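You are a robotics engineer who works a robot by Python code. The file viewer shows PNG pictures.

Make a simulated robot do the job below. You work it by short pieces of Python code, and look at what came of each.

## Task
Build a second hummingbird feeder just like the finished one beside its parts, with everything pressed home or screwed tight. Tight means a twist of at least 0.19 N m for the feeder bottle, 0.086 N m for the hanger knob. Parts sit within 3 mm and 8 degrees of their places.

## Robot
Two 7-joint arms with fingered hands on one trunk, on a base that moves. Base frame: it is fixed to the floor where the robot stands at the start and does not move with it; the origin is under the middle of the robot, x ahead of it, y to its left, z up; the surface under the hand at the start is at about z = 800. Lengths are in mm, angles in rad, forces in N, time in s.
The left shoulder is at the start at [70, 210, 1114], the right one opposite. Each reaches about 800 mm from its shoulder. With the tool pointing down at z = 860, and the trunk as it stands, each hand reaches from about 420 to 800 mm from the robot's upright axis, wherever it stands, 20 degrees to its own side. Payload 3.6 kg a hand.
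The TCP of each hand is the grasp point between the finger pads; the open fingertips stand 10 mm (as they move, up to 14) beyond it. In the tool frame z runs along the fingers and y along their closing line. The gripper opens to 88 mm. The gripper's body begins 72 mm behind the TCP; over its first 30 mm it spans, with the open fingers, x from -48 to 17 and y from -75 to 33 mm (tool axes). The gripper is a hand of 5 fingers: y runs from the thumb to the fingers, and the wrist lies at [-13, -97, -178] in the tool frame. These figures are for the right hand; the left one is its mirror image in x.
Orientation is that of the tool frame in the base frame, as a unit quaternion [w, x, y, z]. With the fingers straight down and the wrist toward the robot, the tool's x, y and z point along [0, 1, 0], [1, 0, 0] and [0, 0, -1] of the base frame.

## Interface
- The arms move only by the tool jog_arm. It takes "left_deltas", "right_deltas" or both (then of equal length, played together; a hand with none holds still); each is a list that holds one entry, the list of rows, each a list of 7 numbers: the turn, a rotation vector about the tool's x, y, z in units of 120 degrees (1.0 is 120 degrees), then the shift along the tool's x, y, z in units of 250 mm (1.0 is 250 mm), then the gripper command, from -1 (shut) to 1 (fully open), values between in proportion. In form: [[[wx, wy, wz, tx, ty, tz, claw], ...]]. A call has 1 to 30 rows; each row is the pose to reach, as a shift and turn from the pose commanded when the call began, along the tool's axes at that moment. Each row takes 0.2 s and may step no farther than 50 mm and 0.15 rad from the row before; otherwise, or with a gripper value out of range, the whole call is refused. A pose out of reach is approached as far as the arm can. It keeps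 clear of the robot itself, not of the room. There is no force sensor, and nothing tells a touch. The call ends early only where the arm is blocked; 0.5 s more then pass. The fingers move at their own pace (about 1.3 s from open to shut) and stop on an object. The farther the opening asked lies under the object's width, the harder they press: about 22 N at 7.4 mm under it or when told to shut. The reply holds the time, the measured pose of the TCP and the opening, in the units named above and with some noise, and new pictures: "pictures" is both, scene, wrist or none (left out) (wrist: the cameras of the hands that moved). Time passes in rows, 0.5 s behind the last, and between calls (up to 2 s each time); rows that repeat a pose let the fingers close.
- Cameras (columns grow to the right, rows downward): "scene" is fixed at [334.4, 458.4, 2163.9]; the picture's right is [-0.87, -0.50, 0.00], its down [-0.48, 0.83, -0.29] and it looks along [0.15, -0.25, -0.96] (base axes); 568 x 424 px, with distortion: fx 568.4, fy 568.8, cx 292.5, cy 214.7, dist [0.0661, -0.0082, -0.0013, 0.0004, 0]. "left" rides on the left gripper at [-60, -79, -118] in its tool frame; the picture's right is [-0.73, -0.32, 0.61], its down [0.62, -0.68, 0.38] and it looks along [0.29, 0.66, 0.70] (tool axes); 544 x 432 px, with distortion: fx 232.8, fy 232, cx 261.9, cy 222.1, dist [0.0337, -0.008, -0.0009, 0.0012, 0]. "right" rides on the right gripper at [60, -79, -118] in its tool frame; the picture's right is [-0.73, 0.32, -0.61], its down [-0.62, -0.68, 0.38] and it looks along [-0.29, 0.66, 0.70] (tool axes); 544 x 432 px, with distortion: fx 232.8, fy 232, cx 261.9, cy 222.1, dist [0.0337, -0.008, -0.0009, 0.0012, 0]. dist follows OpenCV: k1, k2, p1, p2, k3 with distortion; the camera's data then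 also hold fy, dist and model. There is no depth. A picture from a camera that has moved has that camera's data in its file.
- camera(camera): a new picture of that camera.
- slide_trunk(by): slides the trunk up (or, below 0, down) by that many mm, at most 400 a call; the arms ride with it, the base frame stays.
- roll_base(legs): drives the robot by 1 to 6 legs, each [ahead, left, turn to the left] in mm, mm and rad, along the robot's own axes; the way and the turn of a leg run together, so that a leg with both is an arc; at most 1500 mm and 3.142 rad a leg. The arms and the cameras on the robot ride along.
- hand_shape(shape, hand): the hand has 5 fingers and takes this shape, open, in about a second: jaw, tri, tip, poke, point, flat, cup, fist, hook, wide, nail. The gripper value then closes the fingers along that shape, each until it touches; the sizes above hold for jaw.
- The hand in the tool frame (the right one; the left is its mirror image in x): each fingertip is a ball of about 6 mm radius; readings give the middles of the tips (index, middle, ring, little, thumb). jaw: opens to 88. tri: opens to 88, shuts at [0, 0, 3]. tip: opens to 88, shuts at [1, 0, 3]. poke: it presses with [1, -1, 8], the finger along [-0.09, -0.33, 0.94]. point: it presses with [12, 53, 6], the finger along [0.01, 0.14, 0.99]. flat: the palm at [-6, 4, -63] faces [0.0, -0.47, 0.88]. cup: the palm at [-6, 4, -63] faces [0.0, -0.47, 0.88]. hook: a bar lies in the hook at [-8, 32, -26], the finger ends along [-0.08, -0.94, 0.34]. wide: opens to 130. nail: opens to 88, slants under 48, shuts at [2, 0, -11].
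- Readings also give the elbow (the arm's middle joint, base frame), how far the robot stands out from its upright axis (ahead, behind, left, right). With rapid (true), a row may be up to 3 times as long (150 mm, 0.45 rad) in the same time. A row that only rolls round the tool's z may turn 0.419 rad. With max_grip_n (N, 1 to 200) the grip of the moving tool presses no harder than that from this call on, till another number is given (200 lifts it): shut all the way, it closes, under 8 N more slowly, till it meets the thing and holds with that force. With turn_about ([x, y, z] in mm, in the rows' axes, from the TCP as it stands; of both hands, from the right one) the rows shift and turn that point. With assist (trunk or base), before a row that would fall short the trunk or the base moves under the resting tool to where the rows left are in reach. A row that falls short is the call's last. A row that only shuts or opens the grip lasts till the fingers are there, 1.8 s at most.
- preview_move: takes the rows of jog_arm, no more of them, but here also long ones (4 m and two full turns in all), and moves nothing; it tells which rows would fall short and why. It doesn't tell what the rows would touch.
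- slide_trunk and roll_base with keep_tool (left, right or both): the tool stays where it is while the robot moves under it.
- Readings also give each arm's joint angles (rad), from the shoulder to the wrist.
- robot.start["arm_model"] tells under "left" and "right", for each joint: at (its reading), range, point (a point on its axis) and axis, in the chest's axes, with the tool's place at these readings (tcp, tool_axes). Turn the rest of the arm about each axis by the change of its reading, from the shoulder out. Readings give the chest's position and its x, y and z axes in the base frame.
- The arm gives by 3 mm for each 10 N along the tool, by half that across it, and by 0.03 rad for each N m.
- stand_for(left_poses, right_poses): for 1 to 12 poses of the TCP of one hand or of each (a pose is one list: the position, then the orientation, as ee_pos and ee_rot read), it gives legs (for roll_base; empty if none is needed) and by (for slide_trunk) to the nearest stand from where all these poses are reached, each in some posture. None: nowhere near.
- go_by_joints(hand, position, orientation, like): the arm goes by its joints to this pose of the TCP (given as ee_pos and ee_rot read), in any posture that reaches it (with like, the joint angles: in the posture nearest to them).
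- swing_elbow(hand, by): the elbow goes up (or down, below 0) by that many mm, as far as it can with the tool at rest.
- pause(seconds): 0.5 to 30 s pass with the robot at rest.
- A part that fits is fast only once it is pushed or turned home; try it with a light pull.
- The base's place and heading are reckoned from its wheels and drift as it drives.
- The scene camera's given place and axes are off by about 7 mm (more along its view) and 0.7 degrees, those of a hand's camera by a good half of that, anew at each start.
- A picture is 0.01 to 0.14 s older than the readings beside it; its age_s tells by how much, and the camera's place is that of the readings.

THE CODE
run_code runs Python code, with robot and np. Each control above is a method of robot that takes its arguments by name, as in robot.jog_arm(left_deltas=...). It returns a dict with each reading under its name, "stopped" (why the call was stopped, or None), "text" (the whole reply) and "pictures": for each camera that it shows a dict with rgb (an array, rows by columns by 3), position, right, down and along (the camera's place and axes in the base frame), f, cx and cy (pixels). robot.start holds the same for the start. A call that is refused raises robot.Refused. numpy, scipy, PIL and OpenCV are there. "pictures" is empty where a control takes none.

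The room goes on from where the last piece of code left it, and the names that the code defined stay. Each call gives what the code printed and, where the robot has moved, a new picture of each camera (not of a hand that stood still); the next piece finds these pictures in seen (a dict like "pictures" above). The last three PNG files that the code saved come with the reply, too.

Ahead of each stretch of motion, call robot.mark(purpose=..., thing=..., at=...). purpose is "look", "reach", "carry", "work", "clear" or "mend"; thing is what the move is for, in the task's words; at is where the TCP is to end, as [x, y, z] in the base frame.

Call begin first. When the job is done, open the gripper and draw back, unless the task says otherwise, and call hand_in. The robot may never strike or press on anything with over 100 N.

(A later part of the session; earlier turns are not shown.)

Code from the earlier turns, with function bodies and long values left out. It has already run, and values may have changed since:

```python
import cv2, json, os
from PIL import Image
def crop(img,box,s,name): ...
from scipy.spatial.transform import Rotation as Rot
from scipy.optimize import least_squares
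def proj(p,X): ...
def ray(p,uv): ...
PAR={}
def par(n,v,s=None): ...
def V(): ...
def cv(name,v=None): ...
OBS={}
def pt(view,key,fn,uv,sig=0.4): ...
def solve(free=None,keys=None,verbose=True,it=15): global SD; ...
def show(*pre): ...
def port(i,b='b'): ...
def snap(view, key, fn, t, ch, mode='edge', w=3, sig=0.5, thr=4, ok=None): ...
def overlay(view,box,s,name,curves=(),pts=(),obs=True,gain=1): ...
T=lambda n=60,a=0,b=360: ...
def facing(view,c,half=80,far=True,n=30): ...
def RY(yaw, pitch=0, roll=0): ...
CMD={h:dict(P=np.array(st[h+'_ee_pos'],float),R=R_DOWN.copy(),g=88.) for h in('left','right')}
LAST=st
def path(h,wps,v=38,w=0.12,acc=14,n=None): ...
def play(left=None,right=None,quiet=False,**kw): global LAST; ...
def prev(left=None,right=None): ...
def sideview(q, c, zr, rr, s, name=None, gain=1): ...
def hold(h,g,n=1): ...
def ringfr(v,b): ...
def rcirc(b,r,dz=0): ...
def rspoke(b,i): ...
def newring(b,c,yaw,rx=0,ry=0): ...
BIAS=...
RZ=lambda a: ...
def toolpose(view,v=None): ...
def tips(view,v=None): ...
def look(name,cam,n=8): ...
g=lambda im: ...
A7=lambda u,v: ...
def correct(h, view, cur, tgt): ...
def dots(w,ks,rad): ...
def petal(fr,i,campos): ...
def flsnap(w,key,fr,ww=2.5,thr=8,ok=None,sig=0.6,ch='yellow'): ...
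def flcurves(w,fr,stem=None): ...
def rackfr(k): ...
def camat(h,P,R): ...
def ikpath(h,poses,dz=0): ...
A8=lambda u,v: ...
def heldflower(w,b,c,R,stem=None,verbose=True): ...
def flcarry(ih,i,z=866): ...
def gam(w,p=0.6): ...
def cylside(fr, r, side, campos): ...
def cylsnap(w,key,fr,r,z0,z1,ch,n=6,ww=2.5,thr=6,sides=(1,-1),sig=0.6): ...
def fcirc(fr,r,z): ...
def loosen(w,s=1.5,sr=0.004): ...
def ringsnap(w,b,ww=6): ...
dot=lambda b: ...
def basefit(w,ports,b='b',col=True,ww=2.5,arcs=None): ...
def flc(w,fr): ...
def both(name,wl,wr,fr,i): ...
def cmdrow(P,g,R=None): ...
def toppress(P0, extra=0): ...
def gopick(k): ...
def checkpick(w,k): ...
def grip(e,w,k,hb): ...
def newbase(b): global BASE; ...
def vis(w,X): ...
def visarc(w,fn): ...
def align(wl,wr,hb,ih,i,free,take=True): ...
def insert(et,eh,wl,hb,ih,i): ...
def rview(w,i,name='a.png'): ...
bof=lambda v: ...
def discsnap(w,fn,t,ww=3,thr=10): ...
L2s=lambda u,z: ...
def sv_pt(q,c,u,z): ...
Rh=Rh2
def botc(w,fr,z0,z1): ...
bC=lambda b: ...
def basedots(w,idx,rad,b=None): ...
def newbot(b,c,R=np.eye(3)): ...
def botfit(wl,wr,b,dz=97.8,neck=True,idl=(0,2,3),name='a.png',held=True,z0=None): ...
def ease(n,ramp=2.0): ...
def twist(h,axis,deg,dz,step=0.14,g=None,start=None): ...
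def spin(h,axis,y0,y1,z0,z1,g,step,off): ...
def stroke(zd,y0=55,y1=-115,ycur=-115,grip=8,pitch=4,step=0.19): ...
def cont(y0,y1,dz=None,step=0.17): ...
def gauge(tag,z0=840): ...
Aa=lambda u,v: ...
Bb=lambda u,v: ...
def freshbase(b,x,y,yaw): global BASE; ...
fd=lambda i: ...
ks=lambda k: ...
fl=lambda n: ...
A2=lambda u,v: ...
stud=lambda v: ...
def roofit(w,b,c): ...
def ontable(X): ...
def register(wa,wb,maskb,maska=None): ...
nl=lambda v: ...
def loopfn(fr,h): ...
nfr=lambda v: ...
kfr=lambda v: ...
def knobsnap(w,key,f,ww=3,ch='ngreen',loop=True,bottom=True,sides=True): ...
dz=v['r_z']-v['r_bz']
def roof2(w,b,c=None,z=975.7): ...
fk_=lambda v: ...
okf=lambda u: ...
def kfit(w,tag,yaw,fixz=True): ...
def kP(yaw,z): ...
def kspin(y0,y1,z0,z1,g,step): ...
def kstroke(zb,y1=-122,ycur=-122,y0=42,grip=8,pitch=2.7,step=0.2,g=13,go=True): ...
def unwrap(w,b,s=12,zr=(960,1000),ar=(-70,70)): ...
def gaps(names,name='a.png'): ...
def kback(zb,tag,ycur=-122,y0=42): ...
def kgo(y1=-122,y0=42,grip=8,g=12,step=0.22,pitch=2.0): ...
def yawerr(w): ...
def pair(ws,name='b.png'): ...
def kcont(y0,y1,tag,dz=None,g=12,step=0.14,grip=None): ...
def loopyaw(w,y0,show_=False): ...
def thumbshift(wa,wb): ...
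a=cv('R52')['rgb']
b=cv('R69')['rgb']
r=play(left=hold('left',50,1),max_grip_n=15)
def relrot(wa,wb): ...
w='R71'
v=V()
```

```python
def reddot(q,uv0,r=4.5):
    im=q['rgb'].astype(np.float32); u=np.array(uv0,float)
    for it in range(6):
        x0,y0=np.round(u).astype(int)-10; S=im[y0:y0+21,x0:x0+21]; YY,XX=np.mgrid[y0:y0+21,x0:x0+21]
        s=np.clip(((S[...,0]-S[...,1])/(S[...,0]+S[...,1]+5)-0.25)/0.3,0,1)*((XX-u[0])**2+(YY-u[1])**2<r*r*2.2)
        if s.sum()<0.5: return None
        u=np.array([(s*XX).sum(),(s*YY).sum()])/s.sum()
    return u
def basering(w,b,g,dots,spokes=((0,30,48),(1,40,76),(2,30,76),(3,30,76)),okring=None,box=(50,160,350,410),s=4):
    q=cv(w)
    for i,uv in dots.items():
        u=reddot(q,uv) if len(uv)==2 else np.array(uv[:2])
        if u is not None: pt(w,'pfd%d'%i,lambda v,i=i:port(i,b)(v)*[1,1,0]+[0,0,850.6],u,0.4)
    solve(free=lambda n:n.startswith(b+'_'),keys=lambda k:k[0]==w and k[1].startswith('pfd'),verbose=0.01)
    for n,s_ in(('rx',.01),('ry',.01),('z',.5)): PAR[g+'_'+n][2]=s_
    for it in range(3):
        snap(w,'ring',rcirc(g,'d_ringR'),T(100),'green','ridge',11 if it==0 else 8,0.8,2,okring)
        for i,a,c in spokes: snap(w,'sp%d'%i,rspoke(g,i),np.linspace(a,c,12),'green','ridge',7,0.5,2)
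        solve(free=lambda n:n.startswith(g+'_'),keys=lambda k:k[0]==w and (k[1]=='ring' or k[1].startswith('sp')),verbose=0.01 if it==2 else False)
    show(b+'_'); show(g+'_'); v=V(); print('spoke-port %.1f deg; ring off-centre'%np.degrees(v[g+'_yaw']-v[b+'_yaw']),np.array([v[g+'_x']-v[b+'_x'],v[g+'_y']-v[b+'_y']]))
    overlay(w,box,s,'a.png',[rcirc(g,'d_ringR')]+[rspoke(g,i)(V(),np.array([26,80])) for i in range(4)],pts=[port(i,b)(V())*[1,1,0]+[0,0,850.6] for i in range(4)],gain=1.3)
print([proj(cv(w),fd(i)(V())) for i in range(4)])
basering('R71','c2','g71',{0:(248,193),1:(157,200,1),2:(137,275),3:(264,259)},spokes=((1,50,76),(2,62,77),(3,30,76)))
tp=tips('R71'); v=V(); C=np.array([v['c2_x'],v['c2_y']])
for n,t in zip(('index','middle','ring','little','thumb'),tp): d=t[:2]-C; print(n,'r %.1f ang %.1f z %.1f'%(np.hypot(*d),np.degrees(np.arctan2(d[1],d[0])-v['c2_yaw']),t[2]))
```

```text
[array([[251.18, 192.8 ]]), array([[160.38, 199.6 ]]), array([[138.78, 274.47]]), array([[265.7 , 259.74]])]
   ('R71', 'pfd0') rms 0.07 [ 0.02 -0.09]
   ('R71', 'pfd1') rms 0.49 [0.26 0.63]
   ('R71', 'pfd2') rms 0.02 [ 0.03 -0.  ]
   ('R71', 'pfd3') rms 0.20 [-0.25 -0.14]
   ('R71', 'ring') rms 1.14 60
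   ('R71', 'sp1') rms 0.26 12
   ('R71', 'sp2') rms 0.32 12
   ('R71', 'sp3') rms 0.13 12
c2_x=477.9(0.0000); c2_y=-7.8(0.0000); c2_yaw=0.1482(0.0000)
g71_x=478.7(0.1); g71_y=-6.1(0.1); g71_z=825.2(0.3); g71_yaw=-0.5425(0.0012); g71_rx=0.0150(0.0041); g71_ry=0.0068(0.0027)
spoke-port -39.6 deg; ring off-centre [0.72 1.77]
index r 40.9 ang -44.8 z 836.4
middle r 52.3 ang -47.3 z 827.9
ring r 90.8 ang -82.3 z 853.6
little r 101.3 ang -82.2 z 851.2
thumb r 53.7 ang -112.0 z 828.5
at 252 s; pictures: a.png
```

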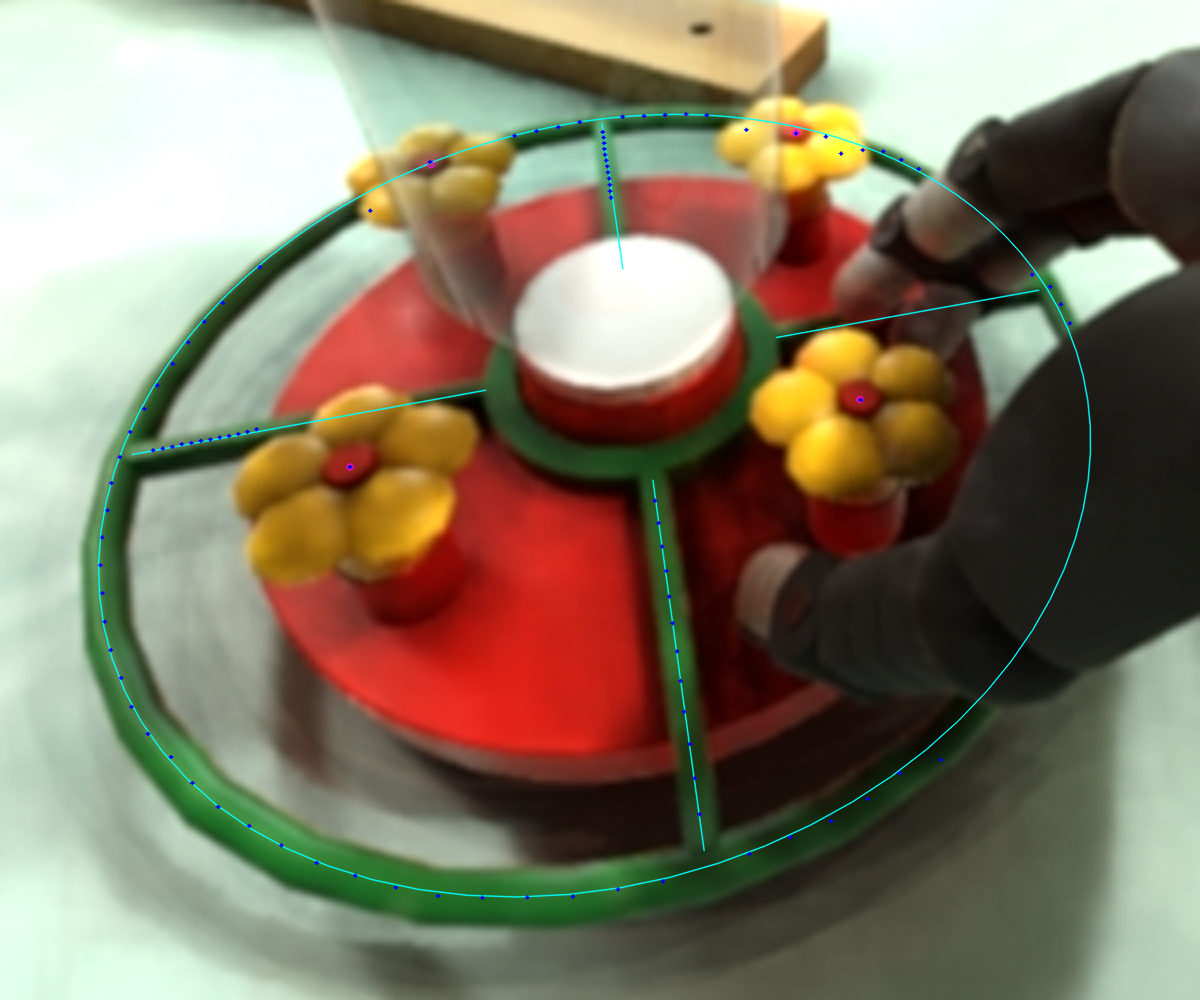

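```python
c=CMD['left']; P0=c['P']
wps=[(P0+[0,0,30],c['R'],62),(P0+[-1,14,52],RY(-112),75),(np.array([474,95,1048.]),RY(-90),88),(np.array([470,200,1020.]),RY(-60),88)]
pp=path('left',wps,v=42,w=0.13,acc=14); print(len(pp)); prev(left=pp)
print(ikpath('left',pp)[:, :].round(2))
robot.mark(purpose='clear',thing='hanger knob',at=[470,200,1020])
r=play(left=pp,max_grip_n=15)
look('L72','left',10); look('S72','scene',8)
Image.fromarray(cv('L72')['rgb']).resize((1088,864),Image.BICUBIC).save('a.png')
```

```text
12
every row is in reach
left fingertips at the last pose, as now bent (base frame): [[477.0, 169.0, 1017.0], [490.0, 175.0, 1017.0], [483.0, 214.0, 1067.0], [492.0, 220.0, 1072.0], [452.0, 226.0, 1017.0]]
[[ 1.72  0.41 -1.61  1.44  2.27 -1.29 -1.1   0.  ]
 [ 1.75  0.41 -1.59  1.43  2.29 -1.32 -1.09  0.  ]
 [ 1.8   0.46 -1.58  1.47  2.3  -1.31 -1.    0.  ]
 [ 1.83  0.56 -1.6   1.56  2.28 -1.25 -0.89  0.  ]
 [ 1.85  0.67 -1.62  1.65  2.25 -1.21 -0.8   0.  ]
 [ 1.88  0.77 -1.64  1.72  2.22 -1.17 -0.71  0.  ]
 [ 1.91  0.87 -1.66  1.78  2.17 -1.14 -0.61  0.  ]
 [ 1.93  0.96 -1.69  1.84  2.12 -1.11 -0.52  0.  ]
 [ 1.94  1.04 -1.72  1.9   2.05 -1.08 -0.42  0.  ]
 [ 1.95  1.11 -1.74  1.94  2.   -1.05 -0.34  0.  ]
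 [ 1.95  1.14 -1.76  1.96  1.96 -1.04 -0.3   0.  ]
 [ 1.96  1.16 -1.76  1.97  1.94 -1.04 -0.28  0.  ]]
left t=255.5 pos [ 468.3  197.3 1019.3] err [-1.7 -2.7 -0.7] rot err(mrad) [ 2.  1. -4.] w 81.4 q [1.986, 1.15, -1.777, 1.972, 1.953, -1.042, -0.274]
at 257 s; pictures: scene, left, a.png
```

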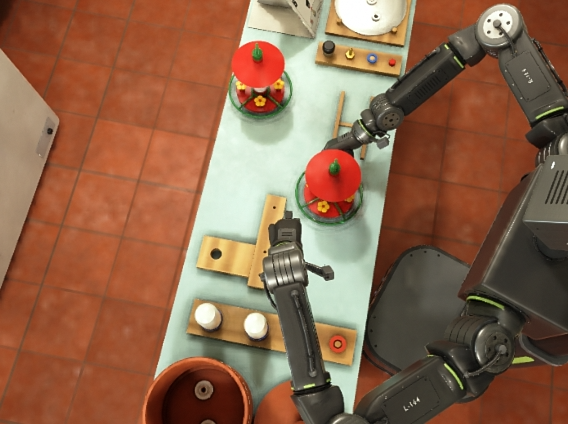

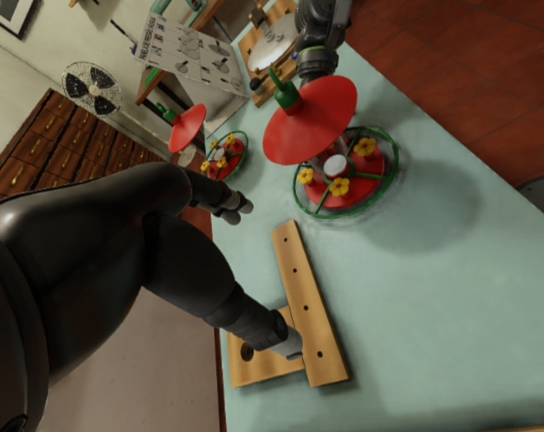

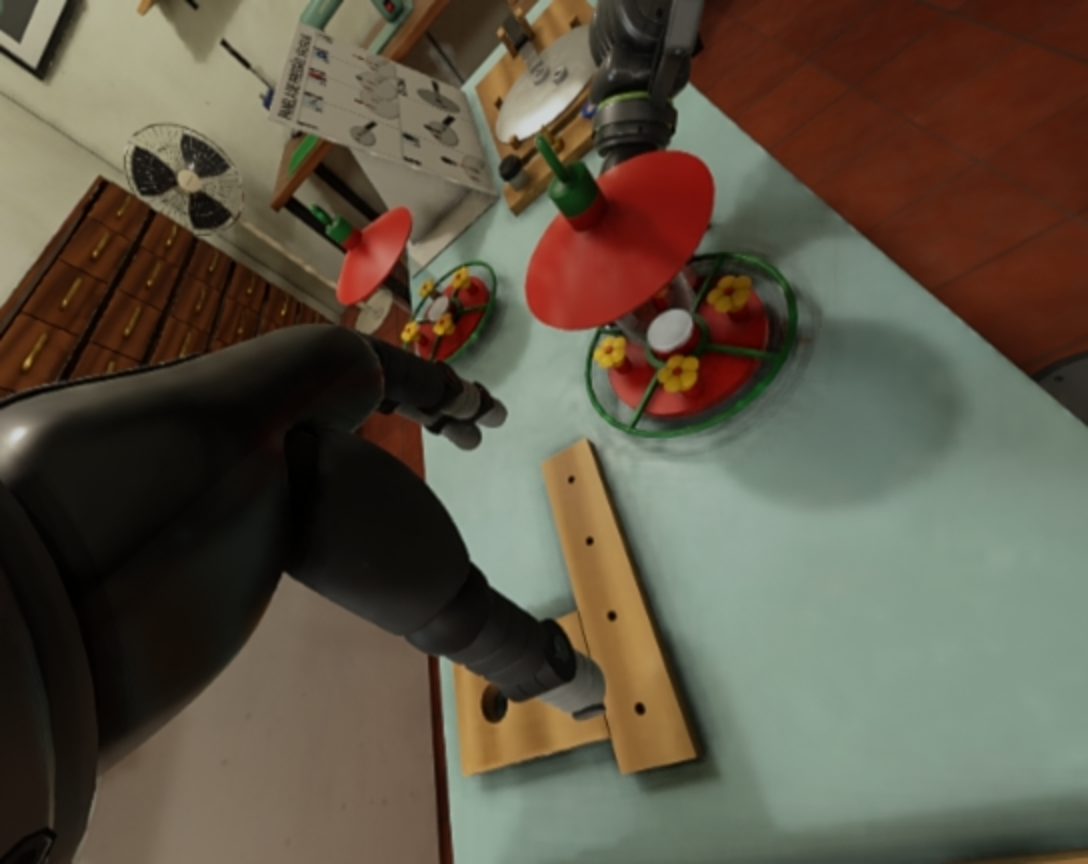

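```python
def topview(q,c,z,half=100,s=3):
    xs=np.arange(-half,half,1/s); XX,YY=np.meshgrid(xs,xs); X=np.c_[c[0]-YY.ravel(),c[1]-XX.ravel(),np.full(XX.size,z)]
    uv=proj(q,X).astype(np.float32).reshape(*XX.shape,2); return cv2.remap(q['rgb'],uv[...,0],uv[...,1],cv2.INTER_CUBIC)
v=V(); ims=[]
def mf(i): a=v['m_yaw']+i*np.pi/2; return np.array([v['m_x']+47.83*np.cos(a),v['m_y']+47.83*np.sin(a),850.6])
cur=[np.array([[v['m_x']+r*np.cos(v['m_yaw']+np.pi/4+i*np.pi/2),v['m_y']+r*np.sin(v['m_yaw']+np.pi/4+i*np.pi/2),824.6] for r in (26,50,80)]) for i in range(4)]
for w in ('L64','L68','L60','S72'):
    u=proj(cv(w),[v['m_x'],v['m_y'],830])[0].round().astype(int); x0=int(np.clip(u[0]-50,0,440)); y0=int(np.clip(u[1]-50,0,324))
    ims.append(overlay(w,(x0,y0,x0+100,y0+100),6,None,cur,[mf(i) for i in range(4)],obs=False,gain=1.3))
Image.fromarray(np.vstack([np.hstack(ims[:2]),np.hstack(ims[2:])])).save('a.png')
Pa=np.mean([toolpose(w)[0] for w in ('R69','R71')],0); Ra=toolpose('R71')[1]; print(Pa,CMD['right']['P'],Rot.from_matrix(Ra@CMD['right']['R'].T).as_rotvec()*1000,BIAS['right'][1]*1000)
C=np.array([v['c2_x'],v['c2_y']])
st=dict(P=Pa-BIAS['right'][0]+[0,0,0.5],R=CMD['right']['R'],g=43)
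rows=[((CMD['right']['P']+st['P'])/2,st['R'],43),(st['P'],st['R'],43)]
tw=twist('right',C-BIAS['right'][0][:2],-12.5,0,step=0.06,start=st); n=len(tw)
rows+=[(P,R,43+11*u) for (P,R,_),u in zip(tw,ease(n))]
prev(right=rows); print(ikpath('right',rows)[[0,-1]])
```

```text
[491.31 -49.94 831.94] [491.04 -49.03 824.68] [ 1.    3.94 -1.1 ] [-4.  2. -6.]
every row is in reach
right fingertips at the last pose, as now bent (base frame): [[507.0, -40.0, 837.0], [511.0, -50.0, 828.0], [485.0, -100.0, 854.0], [486.0, -110.0, 851.0], [455.0, -56.0, 828.0]]
[[ 1.6   0.78 -2.16  1.83  2.02 -0.04  0.28  0.  ]
 [ 1.87  0.62 -2.56  2.    2.53  0.39  0.09  0.  ]]
at 259 s; pictures: scene, a.png
```

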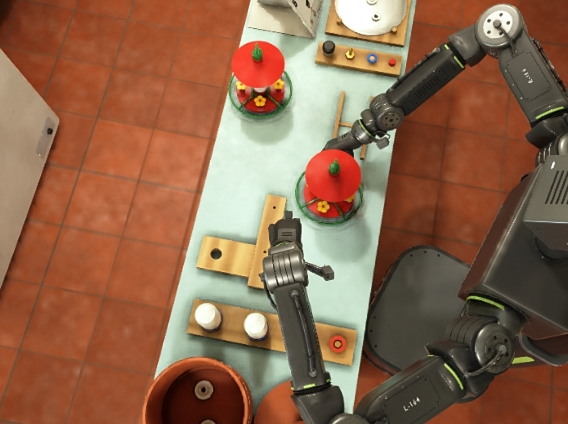

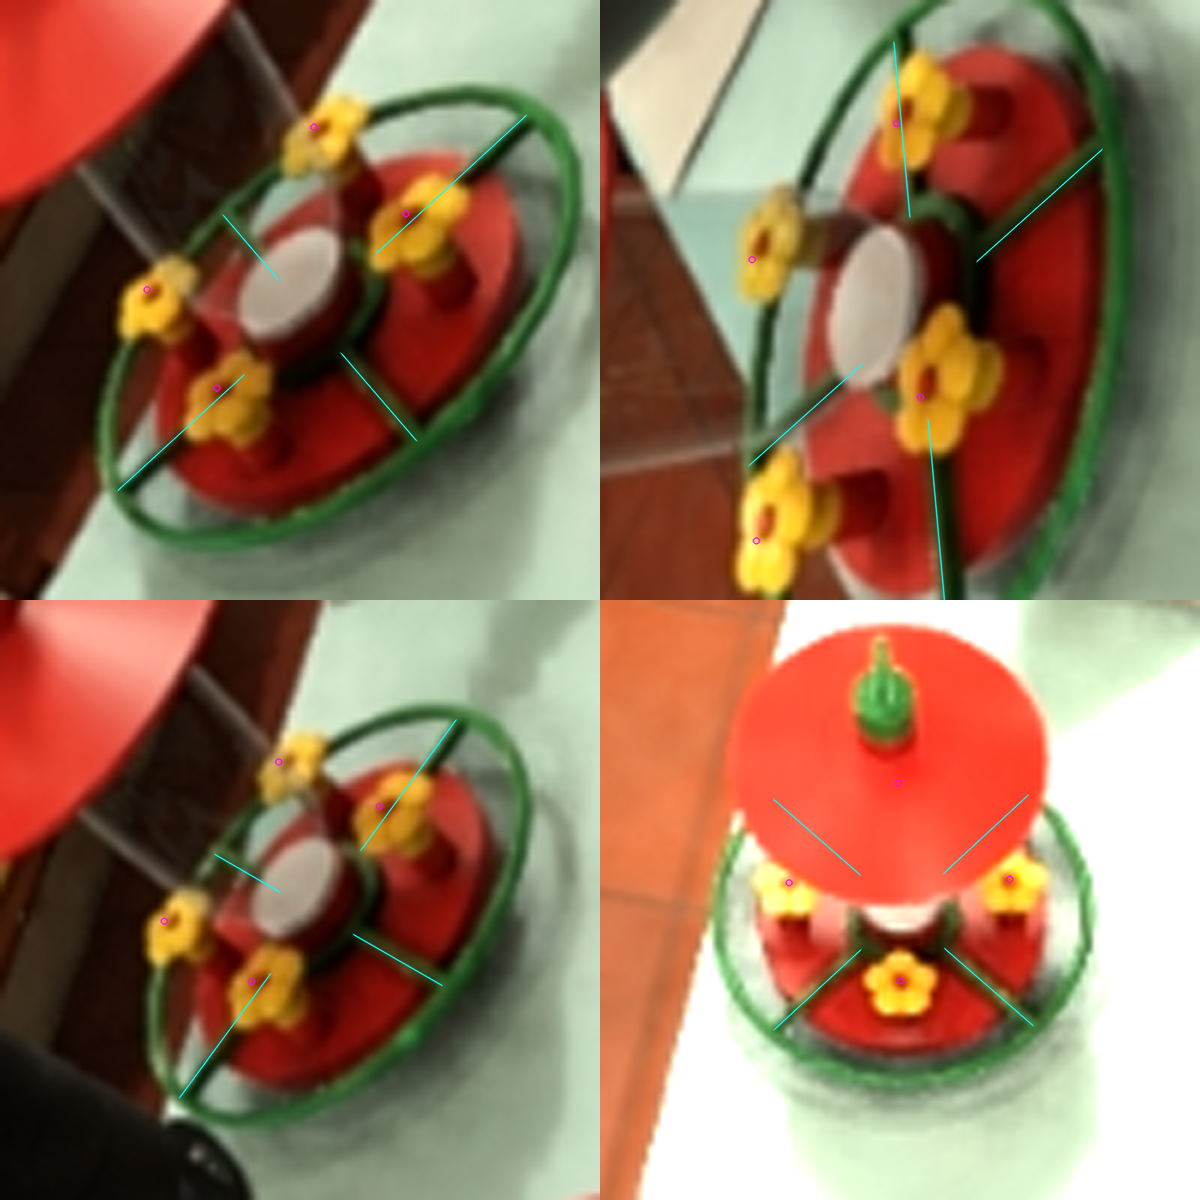

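```python
robot.mark(purpose='mend',thing='perch ring',at=(rows[-1][0]+BIAS['right'][0]).round(0).tolist())
r=play(right=rows); print(r['right_fingertips'])
look('R73','right',10); w='R73'
Image.fromarray(cv(w)['rgb']).resize((1088,864),Image.BICUBIC).save('b.png')
v=V(); newring('g73',[v['g71_x']-1.5,v['g71_y'],825],v['g71_yaw']-0.08); freshbase('c3',v['c2_x'],v['c2_y'],v['c2_yaw'])
dots={i:tuple(proj(cv(w),fd(i)(V()))[0]) for i in (0,2,3)}; print(dots)
basering(w,'c3','g73',dots,spokes=((1,50,76),(2,62,77),(3,30,44)))
tp=tips(w); v=V(); C=np.array([v['c3_x'],v['c3_y']])
for n,t in zip(('index','middle','ring','little','thumb'),tp): d=t[:2]-C; print(n,'r %.1f ang %.1f z %.1f'%(np.hypot(*d),np.degrees(np.arctan2(d[1],d[0])-v['c3_yaw']),t[2]))
```

```text
right t=260.9 pos [484.  -53.5 832.4] err [ 0.42 -0.77  0.96] rot err(mrad) [0. 5. 1.] w 54.7 q [1.899, 0.627, -2.567, 2.018, 2.531, 0.387, 0.101]
[[5.6, 32.2, 2.8], [-7.2, 32.4, 2.5], [-21.2, -5.8, -46.8], [-30.6, -7.4, -51.8], [0.7, -36.5, 1.8]]
{0: (np.float64(234.84463688670408), np.float64(189.63438350842094)), 2: (np.float64(147.00141847722418), np.float64(285.4007625523245)), 3: (np.float64(269.0791246456719), np.float64(248.5387103773826))}
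   ('R73', 'pfd2') rms 0.20 [-0.28 -0.01]
   ('R73', 'pfd3') rms 0.27 [ 0.34 -0.16]
   ('R73', 'ring') rms 1.28 60
   ('R73', 'sp1') rms 0.25 12
   ('R73', 'sp2') rms 0.23 12
   ('R73', 'sp3') rms 0.07 12
c3_x=476.6(0.0000); c3_y=-8.5(0.0000); c3_yaw=0.0921(0.0000)
g73_x=476.3(0.1); g73_y=-6.4(0.1); g73_z=825.1(0.2); g73_yaw=-0.6523(0.0015); g73_rx=0.0099(0.0044); g73_ry=0.0032(0.0025)
spoke-port -42.6 deg; ring off-centre [-0.35  2.16]
index r 48.0 ang -46.7 z 836.7
middle r 56.8 ang -51.9 z 828.8
ring r 92.0 ang -89.8 z 854.2
little r 102.5 ang -89.9 z 851.8
thumb r 58.9 ang -125.6 z 828.8
at 262 s; pictures: scene, right, b.png, a.png
```

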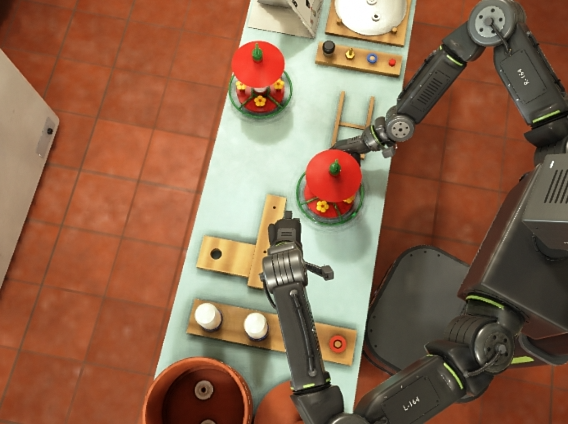

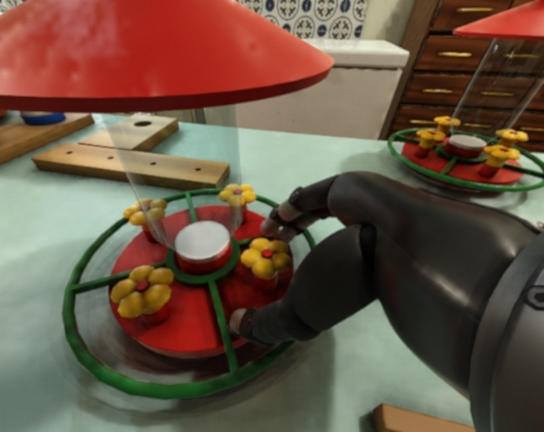

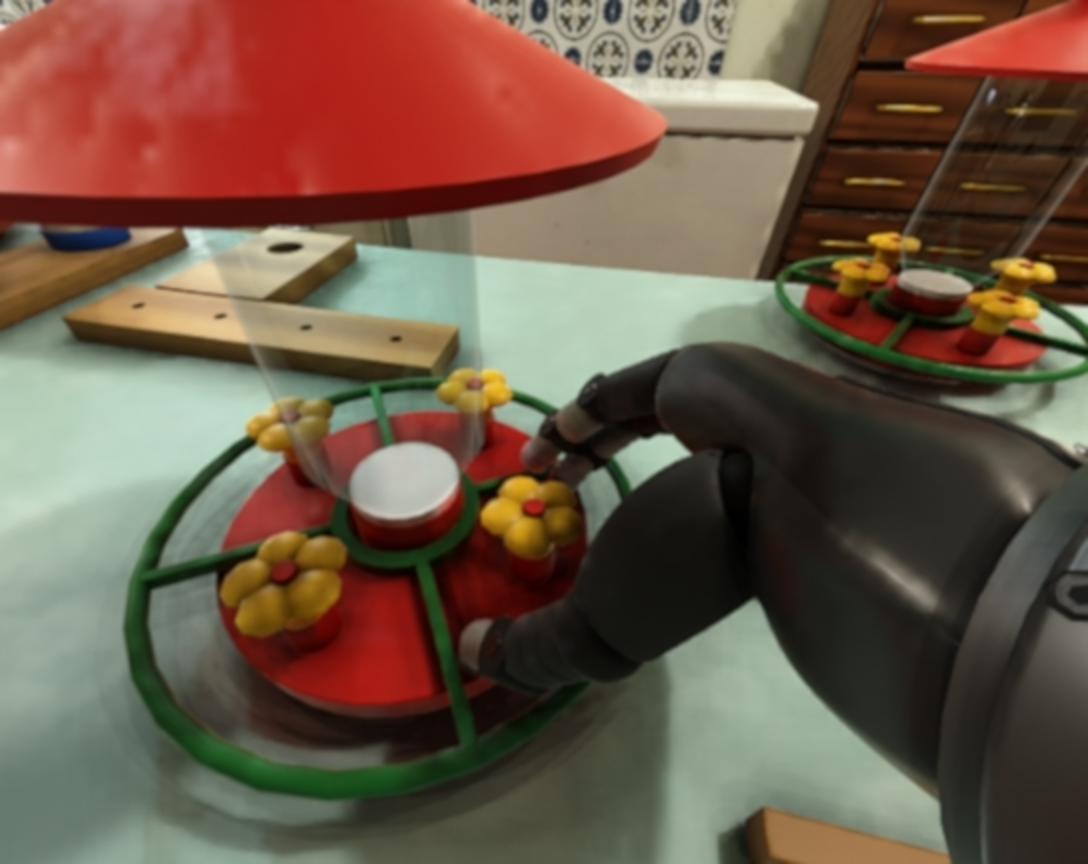

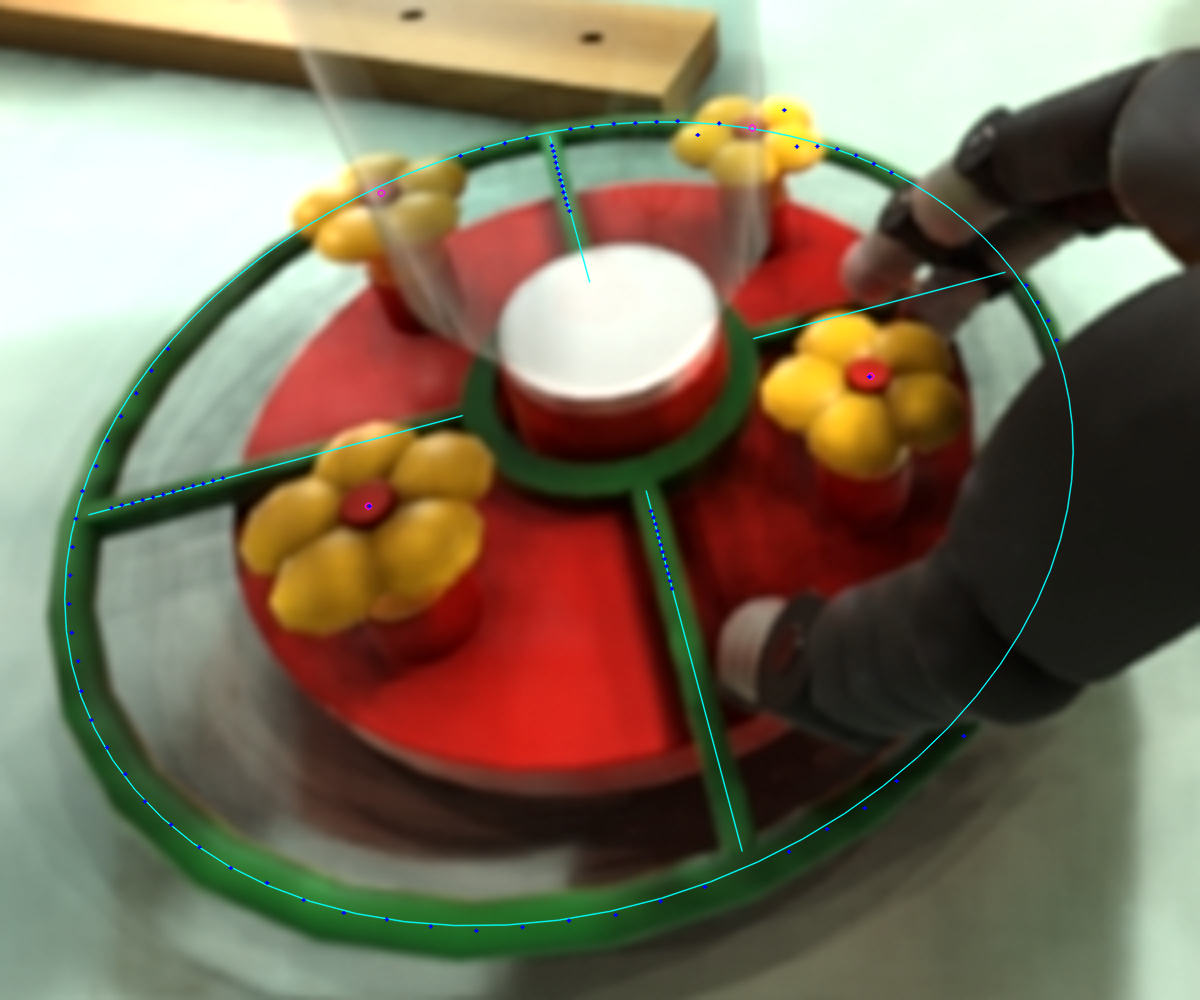

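```python
v=V(); print('base at start',v['b_x'],v['b_y'],np.degrees(v['b_yaw']),'now',v['c3_x'],v['c3_y'],np.degrees(v['c3_yaw']))
c=CMD['right']; P0=c['P']; zt=c['R'][:,2]
Rm=RZ(np.radians(3))@c['R']
wps=[(P0-zt*22+[1,0,3],c['R'],c['g']),(P0-zt*60+[3,0,6],Rm,60),(np.array([490,-180,935.]),Rh,88)]
pp=path('right',wps,v=34,w=0.1,acc=9); print(len(pp)); prev(right=pp); print(ikpath('right',pp).round(2)); print(np.array([p[0] for p in pp]))
```

```text
base at start 471.4825075947552 -7.660015615126612 26.330655274244005 now 476.62610566371734 -8.54767850027844 5.276450221395314
9
every row is in reach
right fingertips at the last pose, as now bent (base frame): [[516.0, -160.0, 941.0], [521.0, -169.0, 932.0], [501.0, -225.0, 958.0], [505.0, -236.0, 955.0], [458.0, -192.0, 932.0]]
[[ 1.88  0.64 -2.56  2.    2.53  0.38  0.09  0.  ]
 [ 1.91  0.67 -2.56  2.02  2.53  0.35  0.08  0.  ]
 [ 1.96  0.73 -2.55  2.02  2.51  0.26  0.08  0.  ]
 [ 1.99  0.83 -2.5   2.01  2.46  0.11  0.07  0.  ]
 [ 1.99  0.96 -2.41  1.99  2.44 -0.08  0.01  0.  ]
 [ 1.98  1.06 -2.33  1.96  2.47 -0.25 -0.09  0.  ]
 [ 1.97  1.12 -2.28  1.92  2.5  -0.37 -0.16  0.  ]
 [ 1.96  1.15 -2.25  1.89  2.52 -0.44 -0.2   0.  ]
 [ 1.96  1.16 -2.24  1.88  2.52 -0.46 -0.22  0.  ]]
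[[ 484.02  -55.14  834.88]
 [ 485.38  -62.45  845.11]
 [ 488.14  -74.69  862.33]
 [ 491.05  -93.05  884.66]
 [ 491.01 -117.78  904.57]
 [ 490.79 -142.96  920.06]
 [ 490.44 -162.87  929.18]
 [ 490.12 -175.62  933.68]
 [ 490.   -180.    935.  ]]
at 264 s; pictures: scene
```

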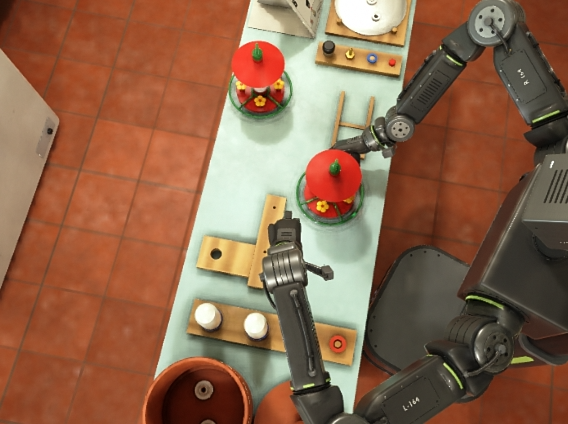

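```python
robot.mark(purpose='clear',thing='hummingbird feeder',at=[490,-180,935])
r=play(right=pp)
look('R74','right',10); look('L74','left',10); look('S74','scene',10)
Image.fromarray(cv('R74')['rgb']).resize((1088,864),Image.BICUBIC).save('a.png')
crop(cv('S74')['rgb'],(215,30,385,240),5,'b.png'); crop(cv('L74')['rgb'],(150,50,420,240),5,'c.png')
```

```text
right t=265.8 pos [ 490.1 -179.2  934.2] err [ 0.1  0.8 -0.8] rot err(mrad) [ 1. -1. -4.] w 87.8 q [1.848, 1.21, -2.079, 1.904, 2.367, -0.504, -0.082]
at 268 s; pictures: scene, right, a.png, b.png, c.png
```

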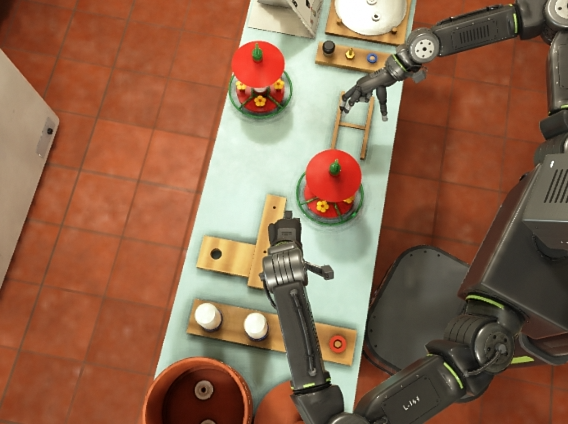

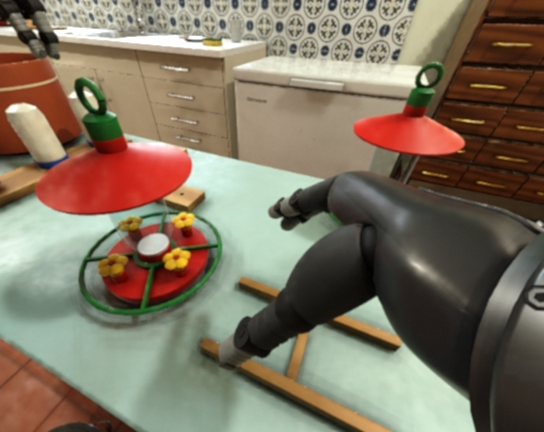

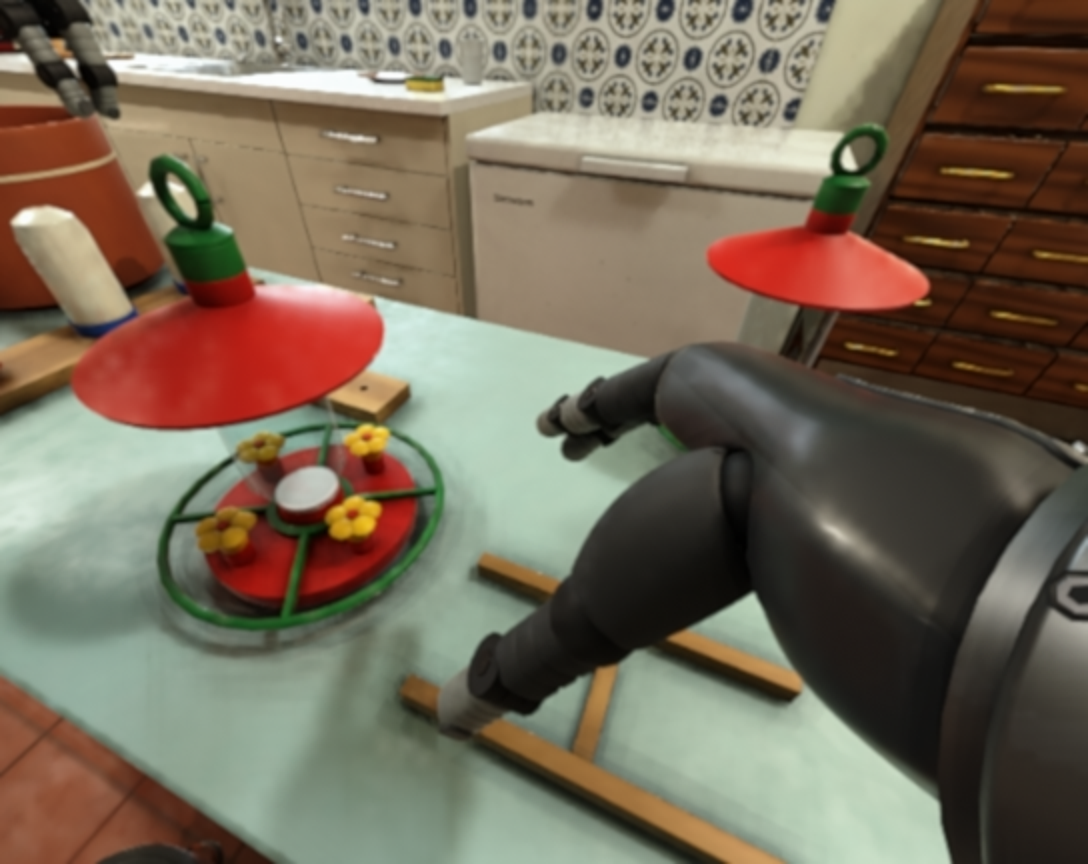

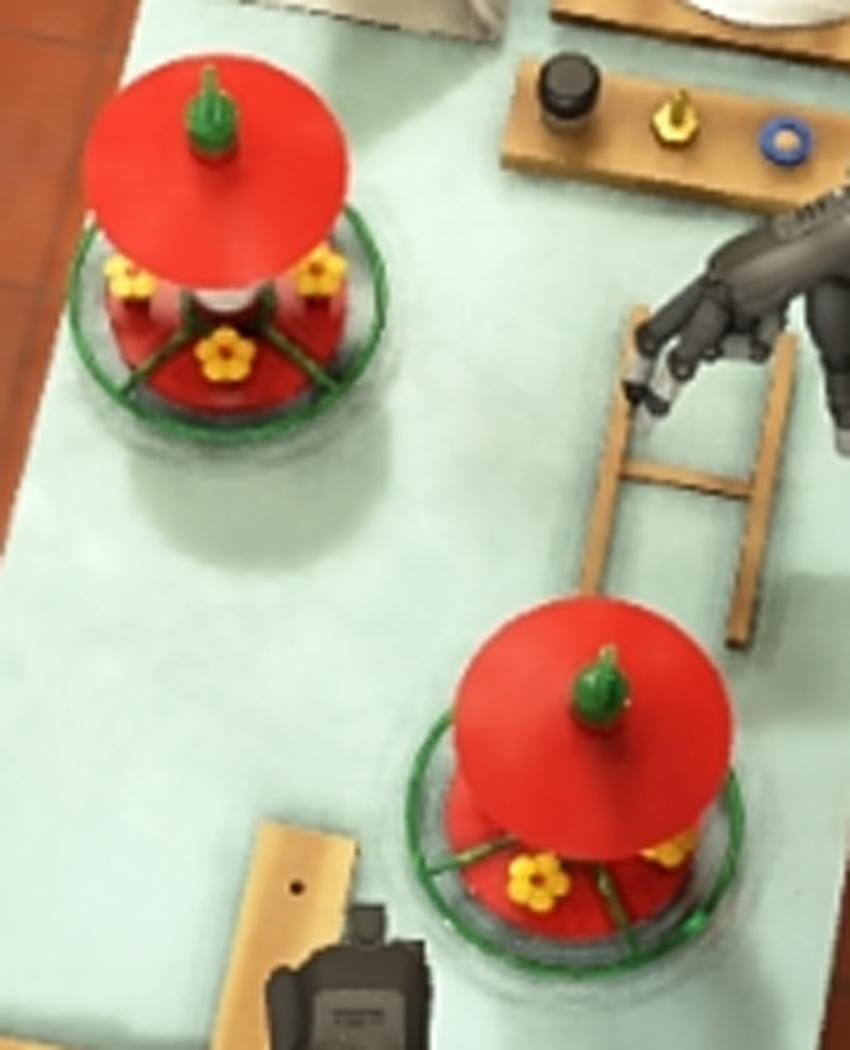

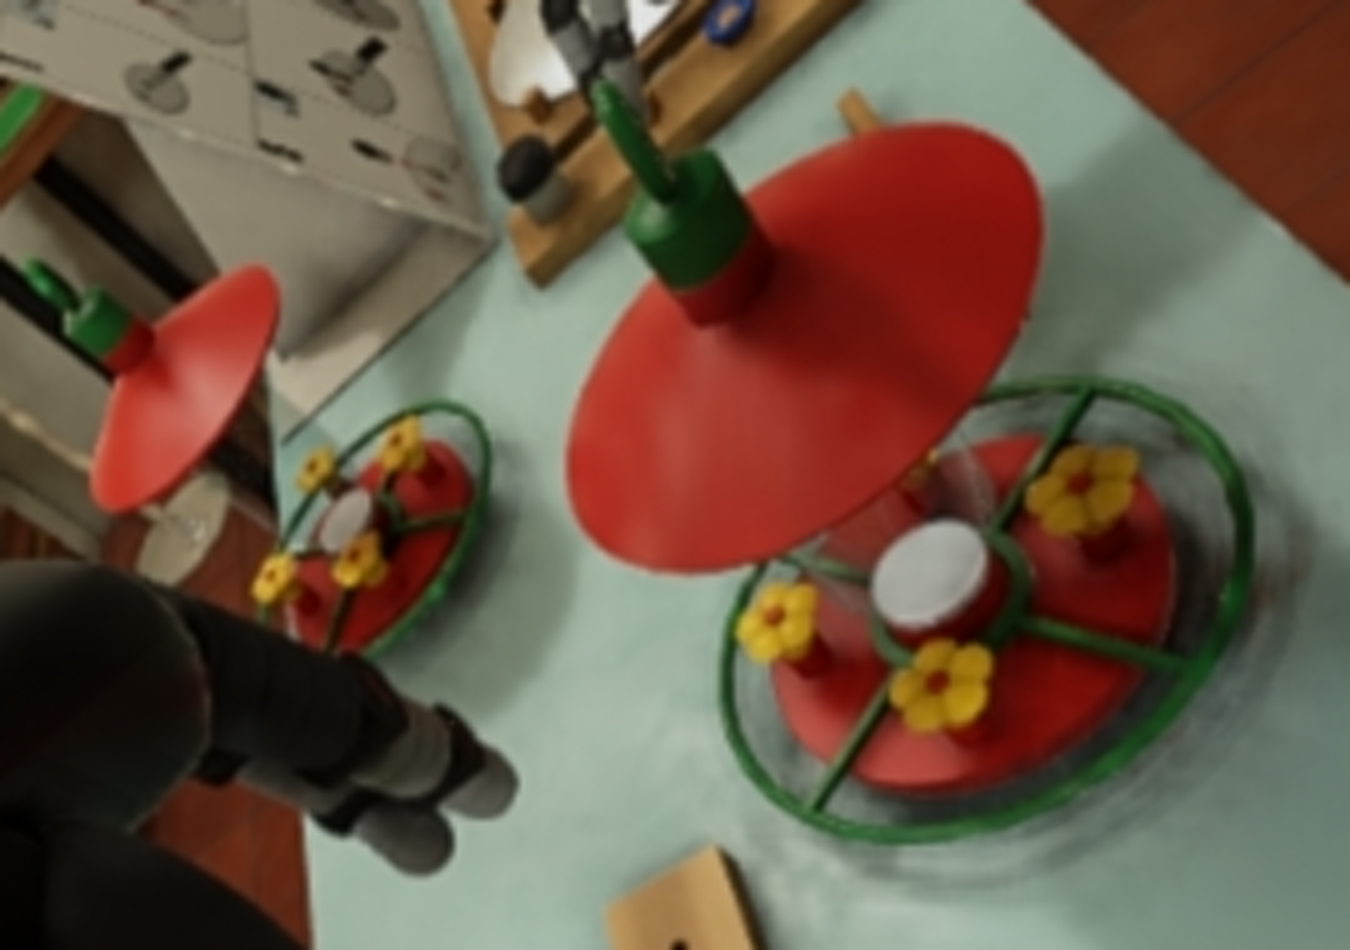

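```python
v=V(); freshbase('c4',v['c3_x'],v['c3_y'],v['c3_yaw']); newring('g74',[v['g73_x'],v['g73_y'],825],v['g73_yaw'])
for i in range(4): par('fz%d'%i,850.6,3)
man={'R74':{0:(183.5,220),1:(130,223.5),2:(112,265),3:(176.5,259)},'L74':{0:(305,173),1:(337,186),2:(365.5,146)}}
for w in ('R74','L74'):
    loosen(w,1.0,0.003)
    for i,uv in man[w].items():
        u=reddot(cv(w),uv,2.0) if not(w=='R74' and i==1) else np.array(uv)
        print(w,i,u,proj(cv(w),fd(i)(V()))[0])
        if u is not None: pt(w,'pfd%d'%i,lambda v,i=i:port(i,'c4')(v)*[1,1,0]+[0,0,v['fz%d'%i]],u,0.3)
for n,s_ in(('rx',.02),('ry',.02),('z',2)): PAR['g74_'+n][2]=s_
newring('q74',[476.6,-8.5,975.7],0); PAR['q74_yaw'][2]=1e-5; PAR['q74_rx'][2]=PAR['q74_ry'][2]=0.02; f74=lambda v:ringfr(v,'q74')
for it in range(3):
    for w in ('R74','L74'):
        snap(w,'ring',rcirc('g74','d_ringR'),T(90),'green','ridge',5,0.8,2)
        for i,a,c in {'R74':((0,40,76),(1,60,76),(2,64,77),(3,32,76)),'L74':((0,50,76),(1,32,76),(2,50,76))}[w]: snap(w,'sp%d'%i,rspoke('g74',i),np.linspace(a,c,10),'green','ridge',4,0.5,2)
        snap(w,'q74roof',fcirc(f74,'d_roofR',dz),facing(w,[476.6,-8.5],95,False,40),'red','edge',3,thr=14)
    solve(free=lambda n:n.split('_')[0] in('c4','g74','q74','R74','L74') or n.startswith('fz'),keys=lambda k:k[0] in('R74','L74'),verbose=0.01 if it==2 else False)
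v=V(); show('c4_'); show('g74_'); show('q74_'); show('fz'); print('spoke-port %.1f'%np.degrees(v['g74_yaw']-v['c4_yaw']),'off',v['g74_x']-v['c4_x'],v['g74_y']-v['c4_y'])
Image.fromarray(np.hstack([sideview(cv('R74'),[v['q74_x'],v['q74_y']],(930,1030),40,6),sideview(cv('R74'),[v['m_x'],v['m_y']],(930,1030),40,6)])).save('a.png')
s0=robot.start['pictures']['scene']['rgb']; s1=cv('S74')['rgb']
Image.fromarray(np.hstack([cv2.resize(x[:,130:440],None,fx=2,fy=2,interpolation=cv2.INTER_CUBIC) for x in (s0,s1)])).save('b.png')
Image.fromarray(np.hstack([overlay(w,bx,4,None,[rcirc('g74','d_ringR')]+[rspoke('g74',i)(V(),np.array([26,80])) for i in range(4)],pts=[fd(i)(V()) for i in range(4)]) for w,bx in(('R74',(70,190,230,330)),('L74',(270,100,430,240)))])).save('c.png')
```

```text
R74 0 [183.11 218.17] [183.57 218.59]
R74 1 [130.  223.5] [129.82 222.18]
R74 2 [110.99 262.38] [111.56 263.08]
R74 3 [175.76 256.71] [176.34 257.38]
L74 0 [304.56 173.01] [303.67 171.47]
L74 1 [336.93 185.91] [336.28 184.25]
L74 2 [365.53 146.16] [364.56 144.68]
   ('R74', 'pfd0') rms 0.14 [-0.08  0.18]
   ('R74', 'pfd1') rms 0.41 [ 0.03 -0.58]
   ('R74', 'pfd2') rms 0.18 [ 0.25 -0.01]
   ('R74', 'pfd3') rms 0.06 [-0.09  0.02]
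   ('L74', 'pfd0') rms 0.25 [ 0.01 -0.35]
   ('L74', 'pfd1') rms 0.49 [0.63 0.29]
   ('L74', 'pfd2') rms 0.15 [-0.17 -0.13]
   ('R74', 'ring') rms 0.39 72
   ('R74', 'sp0') rms 0.29 10
   ('R74', 'sp1') rms 0.17 10
   ('R74', 'sp2') rms 0.22 7
   ('R74', 'sp3') rms 0.26 10
   ('R74', 'q74roof') rms 0.26 40
   ('L74', 'ring') rms 0.45 69
   ('L74', 'sp0') rms 0.61 6
   ('L74', 'sp1') rms 0.08 9
   ('L74', 'sp2') rms 0.08 10
   ('L74', 'q74roof') rms 0.42 37
c4_x=476.8(0.8); c4_y=-7.1(0.8); c4_yaw=0.0908(0.0043)
g74_x=476.0(0.8); g74_y=-5.2(0.8); g74_z=824.7(0.7); g74_yaw=-0.6536(0.0027); g74_rx=0.0062(0.0038); g74_ry=0.0005(0.0039)
q74_x=477.2(0.8); q74_y=-6.6(0.8); q74_z=975.1(0.6); q74_yaw=-0.0000(0.0000); q74_rx=0.0145(0.0050); q74_ry=-0.0000(0.0038)
fz0=849.5(0.8); fz1=847.8(0.8); fz2=849.9(0.8); fz3=849.8(0.9)
spoke-port -42.6 off -0.8361147666769284 1.8964891248666982
at 268 s; pictures: a.png, b.png, c.png
```

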